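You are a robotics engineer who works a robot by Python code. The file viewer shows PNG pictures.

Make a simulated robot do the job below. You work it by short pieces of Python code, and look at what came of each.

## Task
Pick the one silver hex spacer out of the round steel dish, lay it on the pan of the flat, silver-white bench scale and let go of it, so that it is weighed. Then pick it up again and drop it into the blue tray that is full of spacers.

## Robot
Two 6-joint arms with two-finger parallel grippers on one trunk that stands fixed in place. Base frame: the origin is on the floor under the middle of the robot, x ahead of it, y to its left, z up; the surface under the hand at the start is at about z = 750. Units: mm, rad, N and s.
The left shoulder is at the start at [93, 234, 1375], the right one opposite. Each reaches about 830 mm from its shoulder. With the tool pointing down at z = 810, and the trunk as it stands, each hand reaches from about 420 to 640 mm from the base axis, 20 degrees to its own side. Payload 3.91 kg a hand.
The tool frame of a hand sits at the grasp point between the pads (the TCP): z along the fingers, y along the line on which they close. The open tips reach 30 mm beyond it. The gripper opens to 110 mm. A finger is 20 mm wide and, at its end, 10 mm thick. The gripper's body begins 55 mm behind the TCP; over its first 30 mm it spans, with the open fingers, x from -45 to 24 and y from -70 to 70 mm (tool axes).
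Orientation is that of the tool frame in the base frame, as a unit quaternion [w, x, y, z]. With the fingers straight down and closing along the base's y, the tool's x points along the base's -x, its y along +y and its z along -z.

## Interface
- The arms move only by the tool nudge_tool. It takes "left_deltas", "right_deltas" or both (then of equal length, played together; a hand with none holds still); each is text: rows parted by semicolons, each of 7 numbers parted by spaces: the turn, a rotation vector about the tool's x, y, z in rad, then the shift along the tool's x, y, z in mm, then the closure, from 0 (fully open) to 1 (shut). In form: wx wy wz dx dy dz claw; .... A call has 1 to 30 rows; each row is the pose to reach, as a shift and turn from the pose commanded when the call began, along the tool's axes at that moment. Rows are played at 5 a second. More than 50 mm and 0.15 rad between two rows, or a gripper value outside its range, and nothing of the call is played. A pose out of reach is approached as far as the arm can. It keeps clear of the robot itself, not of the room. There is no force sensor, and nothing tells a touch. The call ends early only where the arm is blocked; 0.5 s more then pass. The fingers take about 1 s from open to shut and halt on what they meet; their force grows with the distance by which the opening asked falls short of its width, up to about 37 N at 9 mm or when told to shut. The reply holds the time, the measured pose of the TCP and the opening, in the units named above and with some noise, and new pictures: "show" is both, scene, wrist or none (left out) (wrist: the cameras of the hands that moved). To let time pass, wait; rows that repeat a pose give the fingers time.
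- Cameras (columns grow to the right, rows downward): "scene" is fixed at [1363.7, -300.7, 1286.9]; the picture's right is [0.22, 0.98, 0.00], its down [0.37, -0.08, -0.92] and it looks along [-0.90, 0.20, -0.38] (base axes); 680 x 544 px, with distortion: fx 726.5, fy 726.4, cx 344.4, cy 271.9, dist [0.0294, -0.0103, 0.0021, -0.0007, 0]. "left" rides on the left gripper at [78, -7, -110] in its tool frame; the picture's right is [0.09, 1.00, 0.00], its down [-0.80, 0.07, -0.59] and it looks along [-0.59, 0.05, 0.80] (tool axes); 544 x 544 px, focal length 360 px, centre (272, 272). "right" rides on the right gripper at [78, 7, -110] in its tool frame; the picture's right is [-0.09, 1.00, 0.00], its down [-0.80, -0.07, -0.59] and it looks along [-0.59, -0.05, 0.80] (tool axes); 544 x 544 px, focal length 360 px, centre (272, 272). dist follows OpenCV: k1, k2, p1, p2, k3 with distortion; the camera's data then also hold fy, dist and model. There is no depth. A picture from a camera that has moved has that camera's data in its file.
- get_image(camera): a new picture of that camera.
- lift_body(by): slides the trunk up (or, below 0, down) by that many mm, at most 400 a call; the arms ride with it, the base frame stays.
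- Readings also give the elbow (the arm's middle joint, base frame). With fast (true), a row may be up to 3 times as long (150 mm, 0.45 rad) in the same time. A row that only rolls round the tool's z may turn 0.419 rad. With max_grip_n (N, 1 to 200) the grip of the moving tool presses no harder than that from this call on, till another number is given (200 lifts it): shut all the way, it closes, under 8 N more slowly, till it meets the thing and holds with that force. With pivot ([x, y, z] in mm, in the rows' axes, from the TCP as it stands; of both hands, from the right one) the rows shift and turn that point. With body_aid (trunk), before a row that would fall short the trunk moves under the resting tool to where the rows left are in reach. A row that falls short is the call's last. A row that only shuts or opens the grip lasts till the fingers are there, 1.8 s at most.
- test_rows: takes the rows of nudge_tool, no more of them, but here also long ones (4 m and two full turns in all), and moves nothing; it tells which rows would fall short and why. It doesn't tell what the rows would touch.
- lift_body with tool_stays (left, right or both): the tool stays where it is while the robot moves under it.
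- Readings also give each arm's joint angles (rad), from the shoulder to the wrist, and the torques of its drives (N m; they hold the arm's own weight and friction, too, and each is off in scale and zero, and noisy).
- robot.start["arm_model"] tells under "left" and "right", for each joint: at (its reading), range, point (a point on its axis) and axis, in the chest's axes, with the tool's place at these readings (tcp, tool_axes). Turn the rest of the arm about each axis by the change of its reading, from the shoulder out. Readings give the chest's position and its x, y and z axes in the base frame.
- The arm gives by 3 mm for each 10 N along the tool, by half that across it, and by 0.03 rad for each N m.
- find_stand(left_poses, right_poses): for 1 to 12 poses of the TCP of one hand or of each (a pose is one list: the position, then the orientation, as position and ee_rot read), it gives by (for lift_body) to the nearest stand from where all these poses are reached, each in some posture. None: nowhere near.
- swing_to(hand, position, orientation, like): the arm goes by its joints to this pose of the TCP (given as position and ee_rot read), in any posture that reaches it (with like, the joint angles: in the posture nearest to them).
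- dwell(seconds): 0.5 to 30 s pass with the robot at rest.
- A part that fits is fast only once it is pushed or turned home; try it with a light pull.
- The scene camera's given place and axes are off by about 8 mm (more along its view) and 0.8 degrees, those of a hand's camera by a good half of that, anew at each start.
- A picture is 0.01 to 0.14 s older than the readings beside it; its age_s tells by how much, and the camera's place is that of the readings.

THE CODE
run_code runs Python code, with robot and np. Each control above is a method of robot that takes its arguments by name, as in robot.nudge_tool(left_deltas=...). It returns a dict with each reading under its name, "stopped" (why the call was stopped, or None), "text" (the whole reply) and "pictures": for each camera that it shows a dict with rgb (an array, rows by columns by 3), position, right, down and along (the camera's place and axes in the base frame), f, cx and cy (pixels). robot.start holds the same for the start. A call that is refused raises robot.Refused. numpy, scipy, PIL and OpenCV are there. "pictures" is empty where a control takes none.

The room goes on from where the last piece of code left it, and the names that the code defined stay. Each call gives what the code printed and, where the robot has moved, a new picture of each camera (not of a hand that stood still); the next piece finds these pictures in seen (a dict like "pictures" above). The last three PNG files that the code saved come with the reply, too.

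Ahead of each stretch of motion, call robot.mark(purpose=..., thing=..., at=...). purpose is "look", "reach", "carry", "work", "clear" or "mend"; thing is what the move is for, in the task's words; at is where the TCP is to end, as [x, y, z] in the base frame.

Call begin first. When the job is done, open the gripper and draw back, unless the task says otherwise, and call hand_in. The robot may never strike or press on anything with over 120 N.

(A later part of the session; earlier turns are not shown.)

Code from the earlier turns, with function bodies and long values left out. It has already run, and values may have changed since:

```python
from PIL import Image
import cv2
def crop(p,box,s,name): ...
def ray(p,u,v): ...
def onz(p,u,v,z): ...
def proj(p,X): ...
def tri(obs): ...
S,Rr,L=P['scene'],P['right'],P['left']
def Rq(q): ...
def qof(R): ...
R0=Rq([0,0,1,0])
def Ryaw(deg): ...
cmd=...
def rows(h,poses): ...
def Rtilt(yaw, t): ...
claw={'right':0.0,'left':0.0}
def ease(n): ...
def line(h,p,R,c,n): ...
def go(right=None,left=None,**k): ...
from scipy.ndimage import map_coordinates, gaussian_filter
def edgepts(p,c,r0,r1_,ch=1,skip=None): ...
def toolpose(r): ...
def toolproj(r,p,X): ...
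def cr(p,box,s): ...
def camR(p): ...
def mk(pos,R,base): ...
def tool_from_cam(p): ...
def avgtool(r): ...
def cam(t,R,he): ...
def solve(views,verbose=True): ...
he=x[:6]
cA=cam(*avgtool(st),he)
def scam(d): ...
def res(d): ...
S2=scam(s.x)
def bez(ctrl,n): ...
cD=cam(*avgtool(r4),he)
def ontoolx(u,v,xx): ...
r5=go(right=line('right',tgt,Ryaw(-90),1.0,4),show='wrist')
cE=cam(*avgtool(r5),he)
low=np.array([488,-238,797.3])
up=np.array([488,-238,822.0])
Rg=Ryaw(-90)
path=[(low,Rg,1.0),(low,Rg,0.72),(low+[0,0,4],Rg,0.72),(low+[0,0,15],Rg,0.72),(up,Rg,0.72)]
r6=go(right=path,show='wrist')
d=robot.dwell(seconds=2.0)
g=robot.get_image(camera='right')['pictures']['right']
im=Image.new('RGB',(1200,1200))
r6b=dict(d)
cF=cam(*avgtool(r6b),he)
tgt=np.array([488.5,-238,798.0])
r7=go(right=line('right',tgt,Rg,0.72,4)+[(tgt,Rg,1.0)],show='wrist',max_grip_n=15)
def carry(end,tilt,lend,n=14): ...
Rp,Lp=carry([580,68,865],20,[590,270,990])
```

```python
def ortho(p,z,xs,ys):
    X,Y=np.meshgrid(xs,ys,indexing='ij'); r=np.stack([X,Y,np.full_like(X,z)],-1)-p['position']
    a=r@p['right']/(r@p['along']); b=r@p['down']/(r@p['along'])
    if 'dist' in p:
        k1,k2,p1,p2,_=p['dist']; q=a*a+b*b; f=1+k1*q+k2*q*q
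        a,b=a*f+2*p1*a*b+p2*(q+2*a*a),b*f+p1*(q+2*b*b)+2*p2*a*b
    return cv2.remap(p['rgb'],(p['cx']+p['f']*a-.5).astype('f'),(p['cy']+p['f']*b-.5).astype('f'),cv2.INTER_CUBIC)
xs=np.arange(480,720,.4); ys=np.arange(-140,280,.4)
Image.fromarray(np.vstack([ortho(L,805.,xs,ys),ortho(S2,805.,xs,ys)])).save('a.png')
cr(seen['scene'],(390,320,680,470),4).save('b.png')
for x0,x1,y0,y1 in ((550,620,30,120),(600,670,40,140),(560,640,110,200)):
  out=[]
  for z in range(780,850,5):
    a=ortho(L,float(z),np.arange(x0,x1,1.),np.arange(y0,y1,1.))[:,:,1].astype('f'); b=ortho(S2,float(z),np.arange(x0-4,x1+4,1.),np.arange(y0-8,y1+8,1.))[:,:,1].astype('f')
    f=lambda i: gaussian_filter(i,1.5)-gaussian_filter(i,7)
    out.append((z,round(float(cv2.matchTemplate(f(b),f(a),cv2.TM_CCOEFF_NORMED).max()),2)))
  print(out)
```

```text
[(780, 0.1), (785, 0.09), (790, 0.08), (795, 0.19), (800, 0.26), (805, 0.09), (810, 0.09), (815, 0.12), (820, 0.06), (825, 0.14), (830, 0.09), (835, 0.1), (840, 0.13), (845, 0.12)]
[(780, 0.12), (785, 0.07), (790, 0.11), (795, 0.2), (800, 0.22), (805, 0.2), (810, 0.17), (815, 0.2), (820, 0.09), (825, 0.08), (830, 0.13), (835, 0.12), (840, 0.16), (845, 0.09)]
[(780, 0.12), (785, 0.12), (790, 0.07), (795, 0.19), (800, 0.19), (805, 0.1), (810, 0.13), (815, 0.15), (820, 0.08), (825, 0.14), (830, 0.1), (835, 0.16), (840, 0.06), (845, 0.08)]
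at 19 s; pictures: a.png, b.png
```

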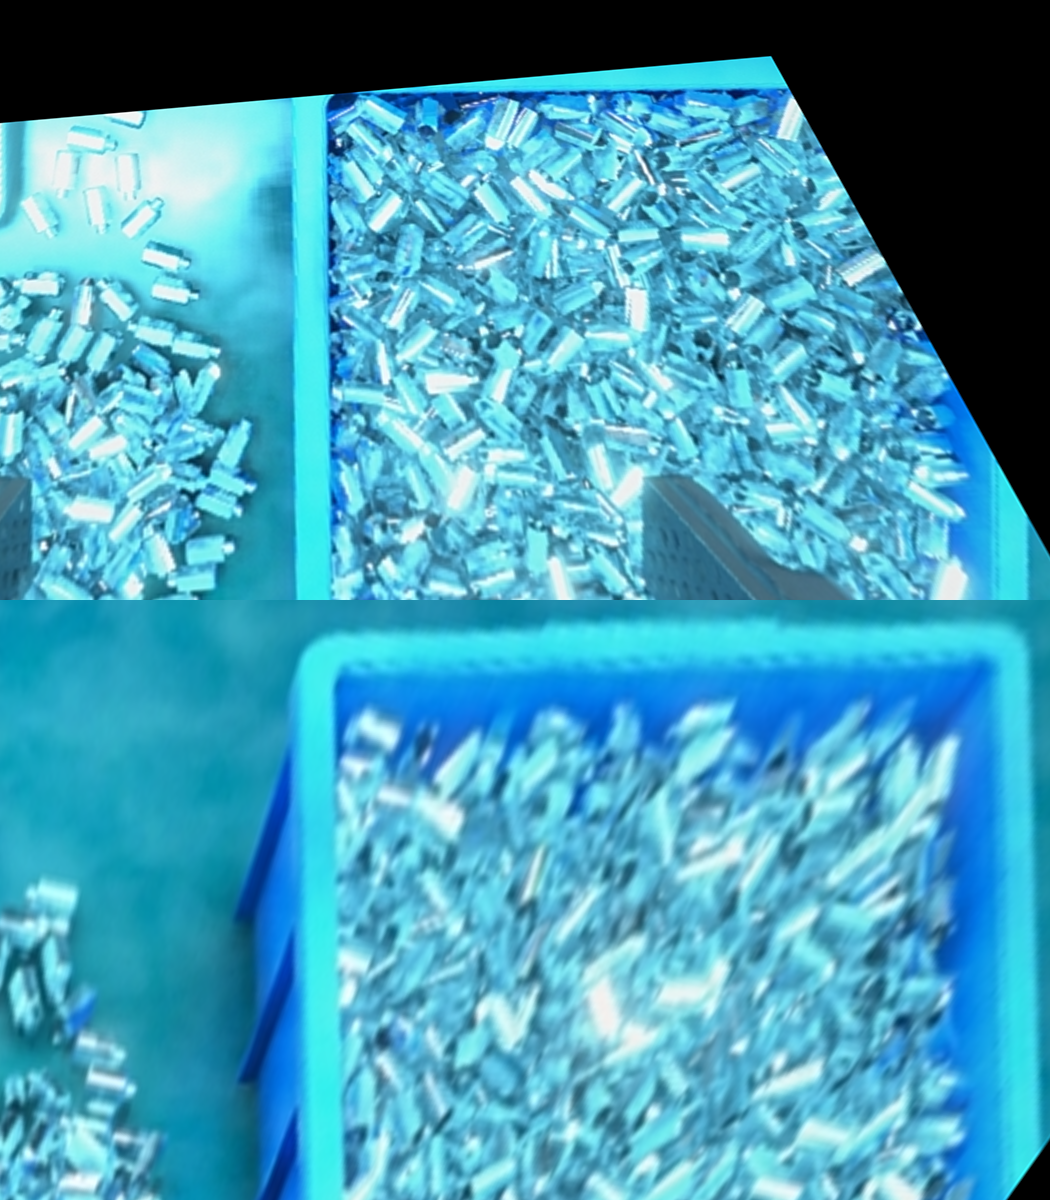

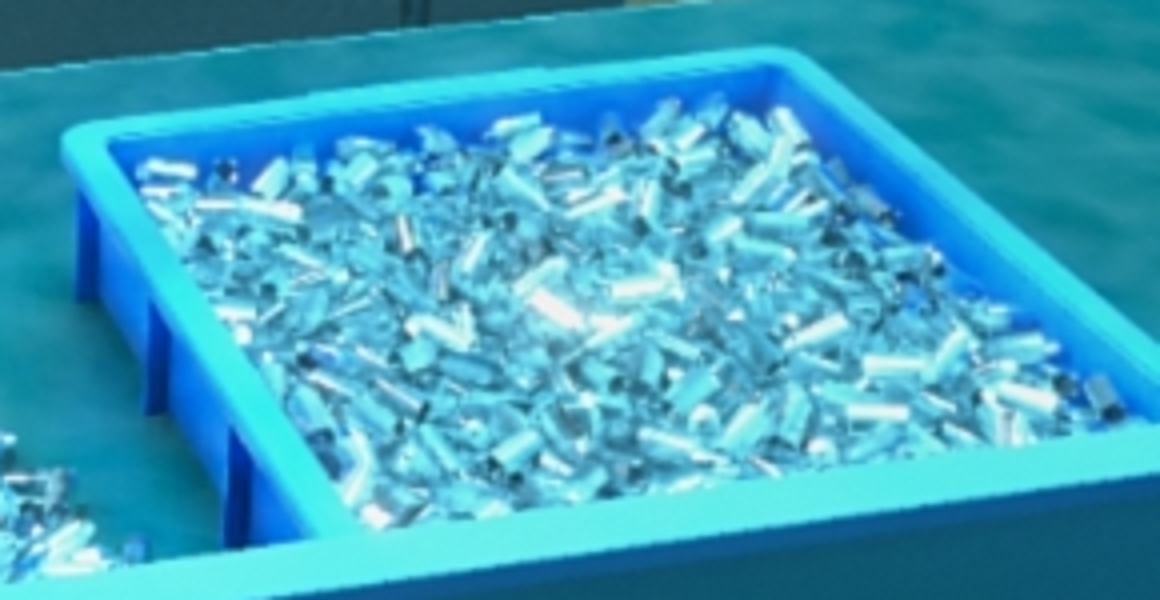

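```python
Rp,Lp=carry([580,66,856],20,[590,270,990])
t=robot.test_rows(right_deltas=rows('right',Rp),left_deltas=rows('left',Lp))['text']; print(t)
assert 'every row' in t
robot.mark(purpose='carry',thing='silver hex spacer to the blue tray full of spacers',at=[580,66,856])
r8=go(right=Rp,left=Lp,show='both')
print(r8['left_position'])
cr(r8['pictures']['right'],(160,110,400,350),4).save('a.png')
```

```text
every row is in reach
None 22.5 [578.9, 70.3, 854.8] [-0.125, 0.696, 0.697, 0.122] 10.9 [17.86, -2.9, -0.06, 5.66, 0.33, 0.05, -0.05]
[589.8, 272.7, 988.5]
at 23 s; pictures: scene, right, left, a.png
```

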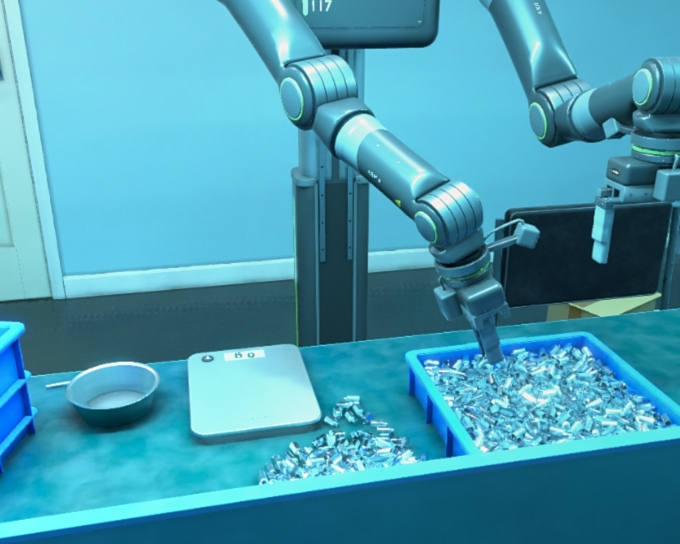

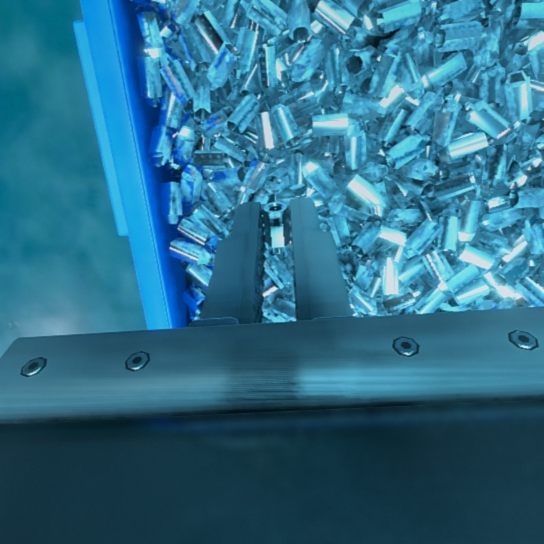

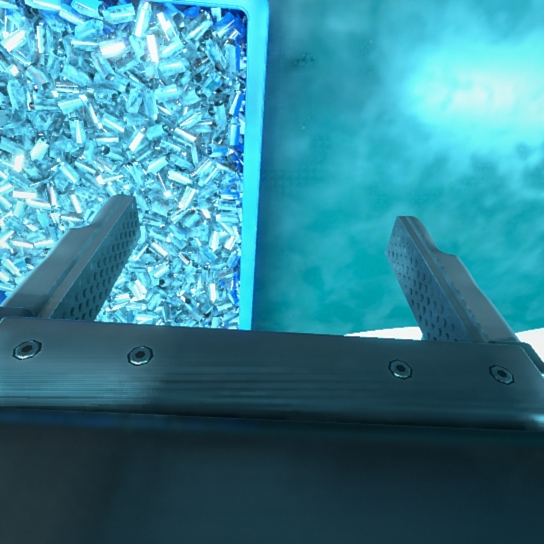

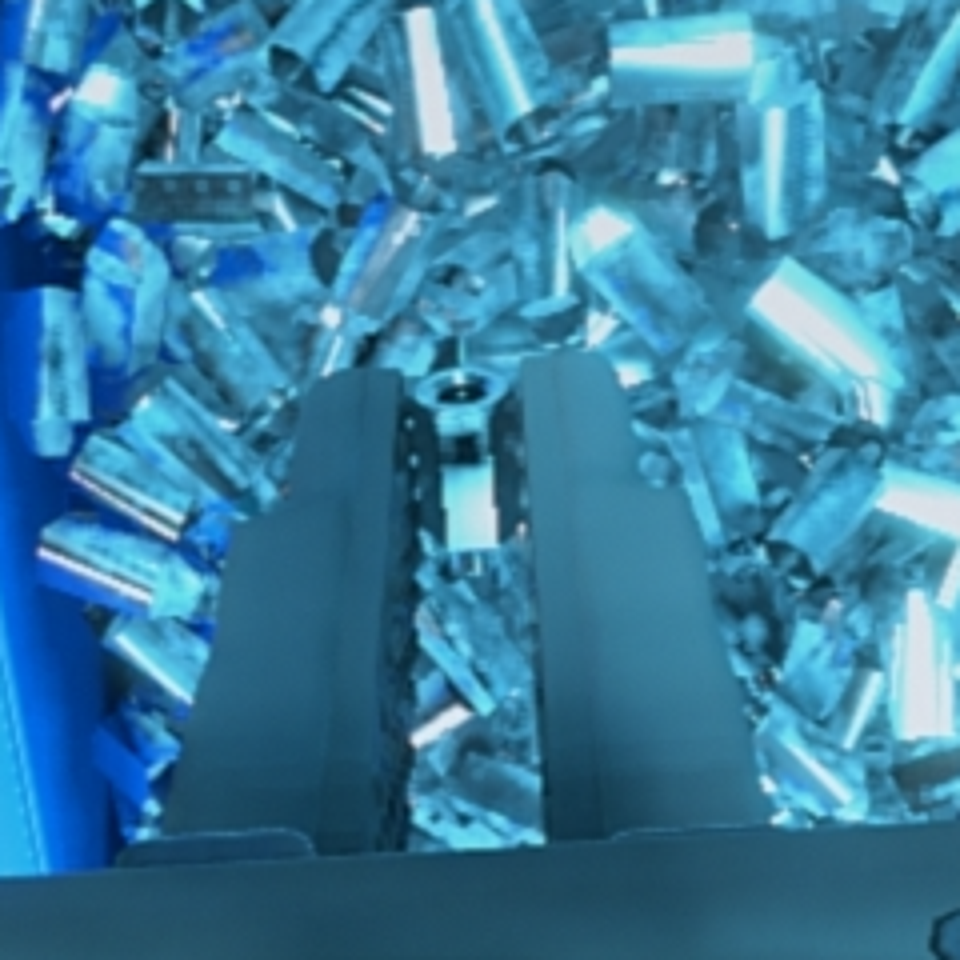

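```python
p0,Rc=cmd['right']; claw['right']=0.6
end=[560,-30,960]
back=line('right',end,Rtilt(-90,5),0.0,7)
path=[(p0,Rc,0.6)]+back
t=robot.test_rows(right_deltas=rows('right',path))['text']; print(t); assert 'every row' in t
robot.mark(purpose='clear',thing='silver hex spacer dropped into the blue tray',at=end)
before=seen['scene']; beforeL=seen['left']
r9=go(right=path,show='both')
gl=robot.get_image(camera='left')['pictures']['left']; gs_=robot.get_image(camera='scene')['pictures']['scene']
im=Image.new('RGB',(1200,1200)); im.paste(cr(r7['pictures'].get('scene',S),(400,330,600,430),6),(0,0)); im.paste(cr(gs_,(400,330,600,430),6),(0,600)); im.save('a.png')
cr(r9['pictures']['right'],(0,0,544,340),2).save('b.png')
```

```text
right hand would fall short: row 6, 7, 8 (row 6: the arm would meet the robot's body; short by 26.0 mm and 0.052 rad; the last pose is in reach with the trunk moved by -50.0 mm; with body_aid the robot looks for a place from which the rows are in reach)
Traceback (most recent call last):
  File "code21", line 6, in <module>
    t=robot.test_rows(right_deltas=rows('right',path))['text']; print(t); assert 'every row' in t
                                                                                 ^^^^^^^^^^^^^^^^
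AssertionError
at 23 s; pictures: scene
```

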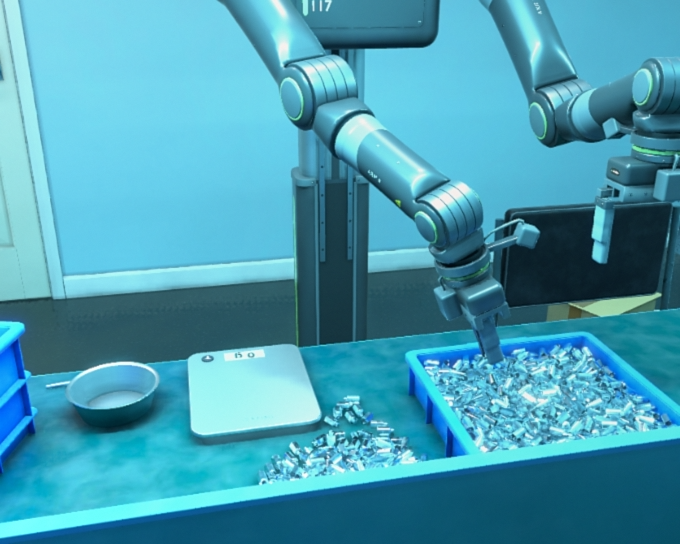

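```python
for end,tl in (([590,-10,960],15),([595,-30,955],10),([590,10,945],20)):
    path=[(p0,Rc,0.6)]+line('right',end,Rtilt(-90,tl),0.0,7)
    t=robot.test_rows(right_deltas=rows('right',path))['text']; print(end,t)
    if 'every row' in t: break
assert 'every row' in t
robot.mark(purpose='clear',thing='silver hex spacer dropped into the blue tray',at=end)
r9=go(right=path,show='both')
gl=robot.get_image(camera='left')['pictures']['left']; gs_=robot.get_image(camera='scene')['pictures']['scene']
im=Image.new('RGB',(1200,1200)); im.paste(cr(S,(400,330,600,430),6),(0,0)); im.paste(cr(gs_,(400,330,600,430),6),(0,600)); im.save('a.png')
cr(r9['pictures']['right'],(0,0,544,340),2).save('b.png')
```

```text
[590, -10, 960] every row is in reach
None 25.9 [588.2, -9.1, 960.4] [-0.091, 0.702, 0.7, 0.093] 109.9 [16.48, -2.49, -0.12, 6.36, 0.25, 0.07, -0.04]
at 26 s; pictures: scene, right, a.png, b.png
```

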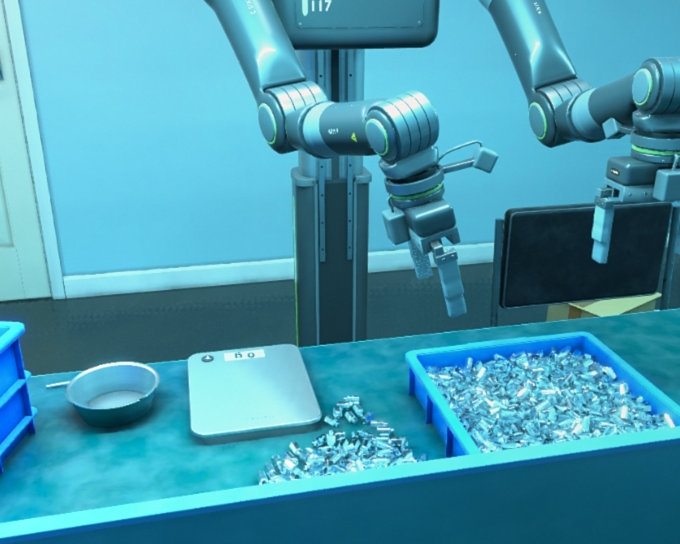

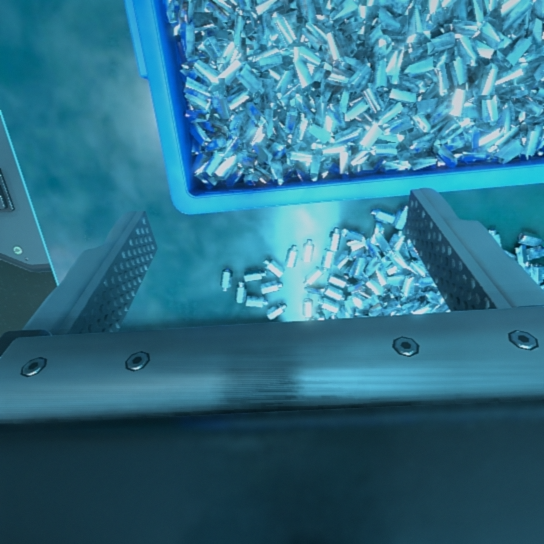

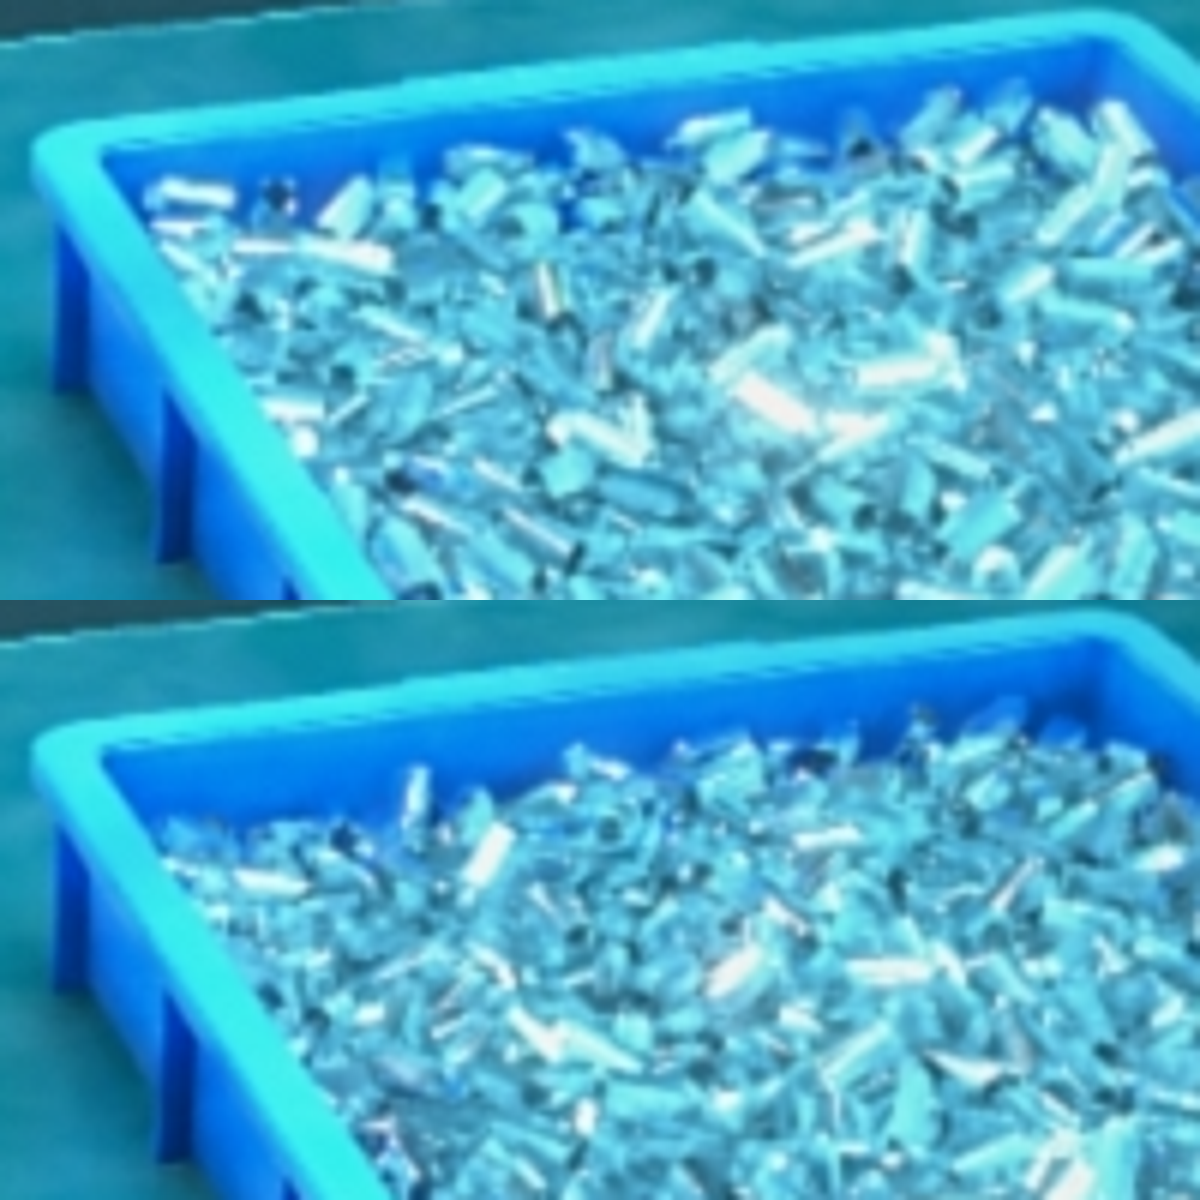

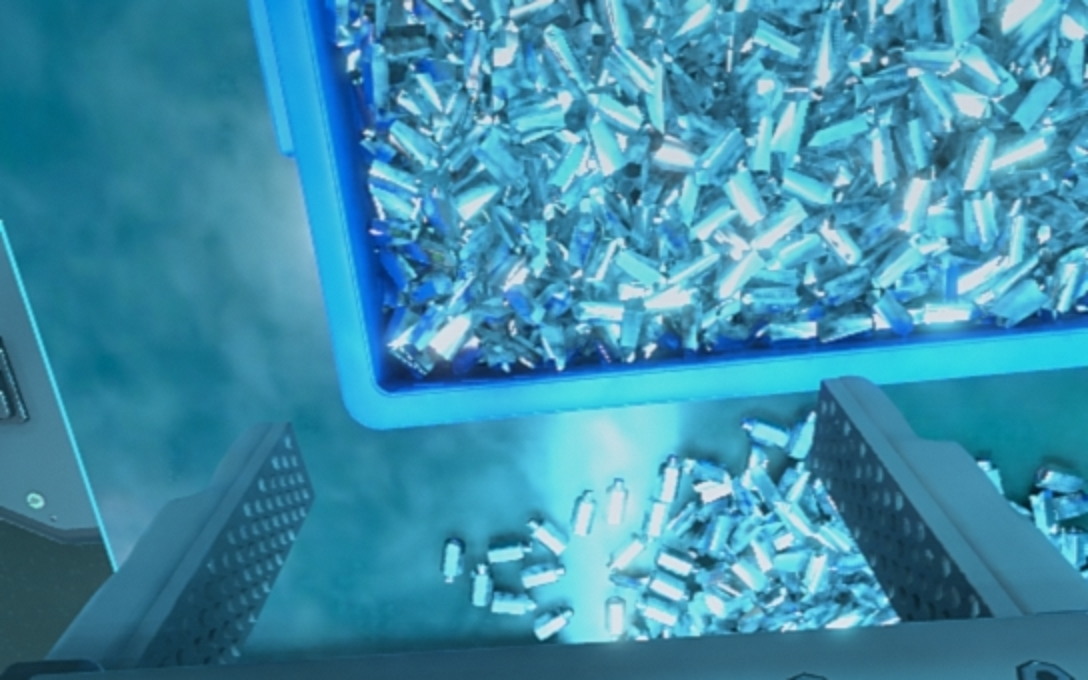

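```python
def nrm(p): 
    a=gaussian_filter(p['rgb'].astype(float).mean(2),0.8); return a/a[480:540,300:600].mean()
dd=np.abs(nrm(S)-nrm(gs_)); dd=np.clip(dd*250,0,255).astype('uint8')
Image.fromarray(dd[290:510]).resize((1360,440)).save('a.png')
im=Image.new('RGB',(1088,544)); im.paste(Image.fromarray(r8['pictures']['left']['rgb']),(0,0)); im.paste(Image.fromarray(gl['rgb']),(544,0)); im.save('b.png')
```

```text
at 26 s; pictures: a.png, b.png
```

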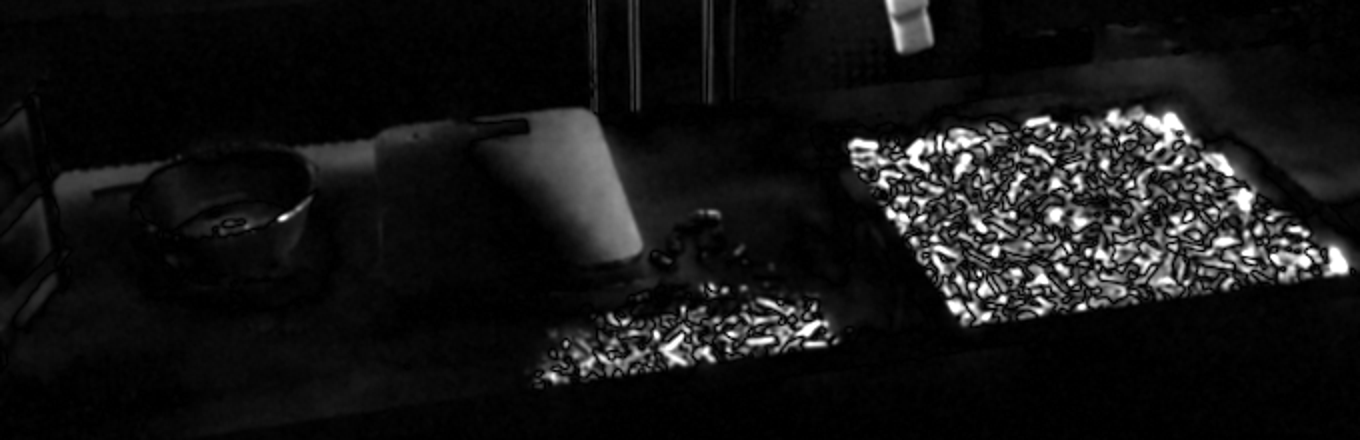

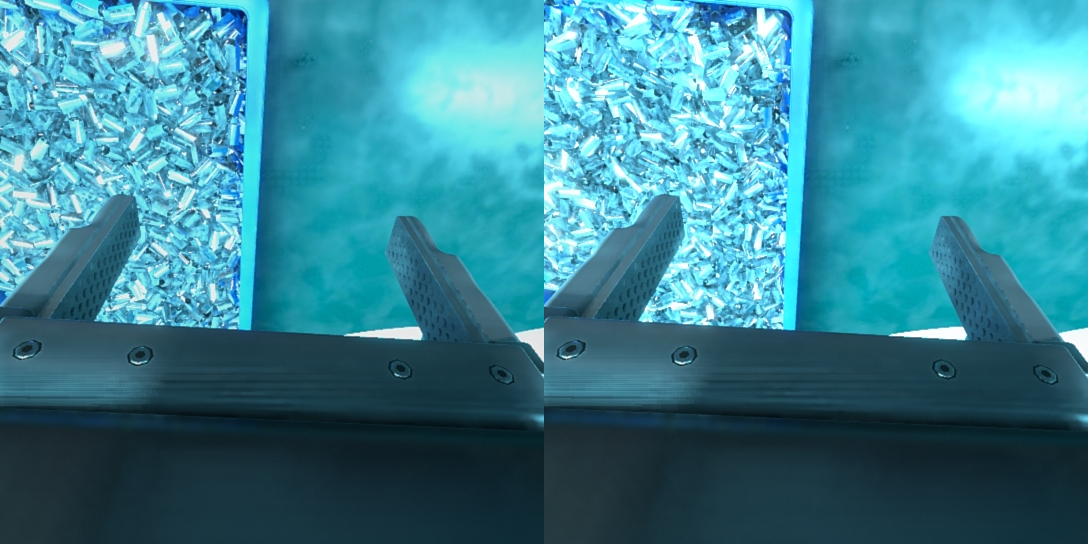

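Request:
hand_in()

```text
Handed in.
```

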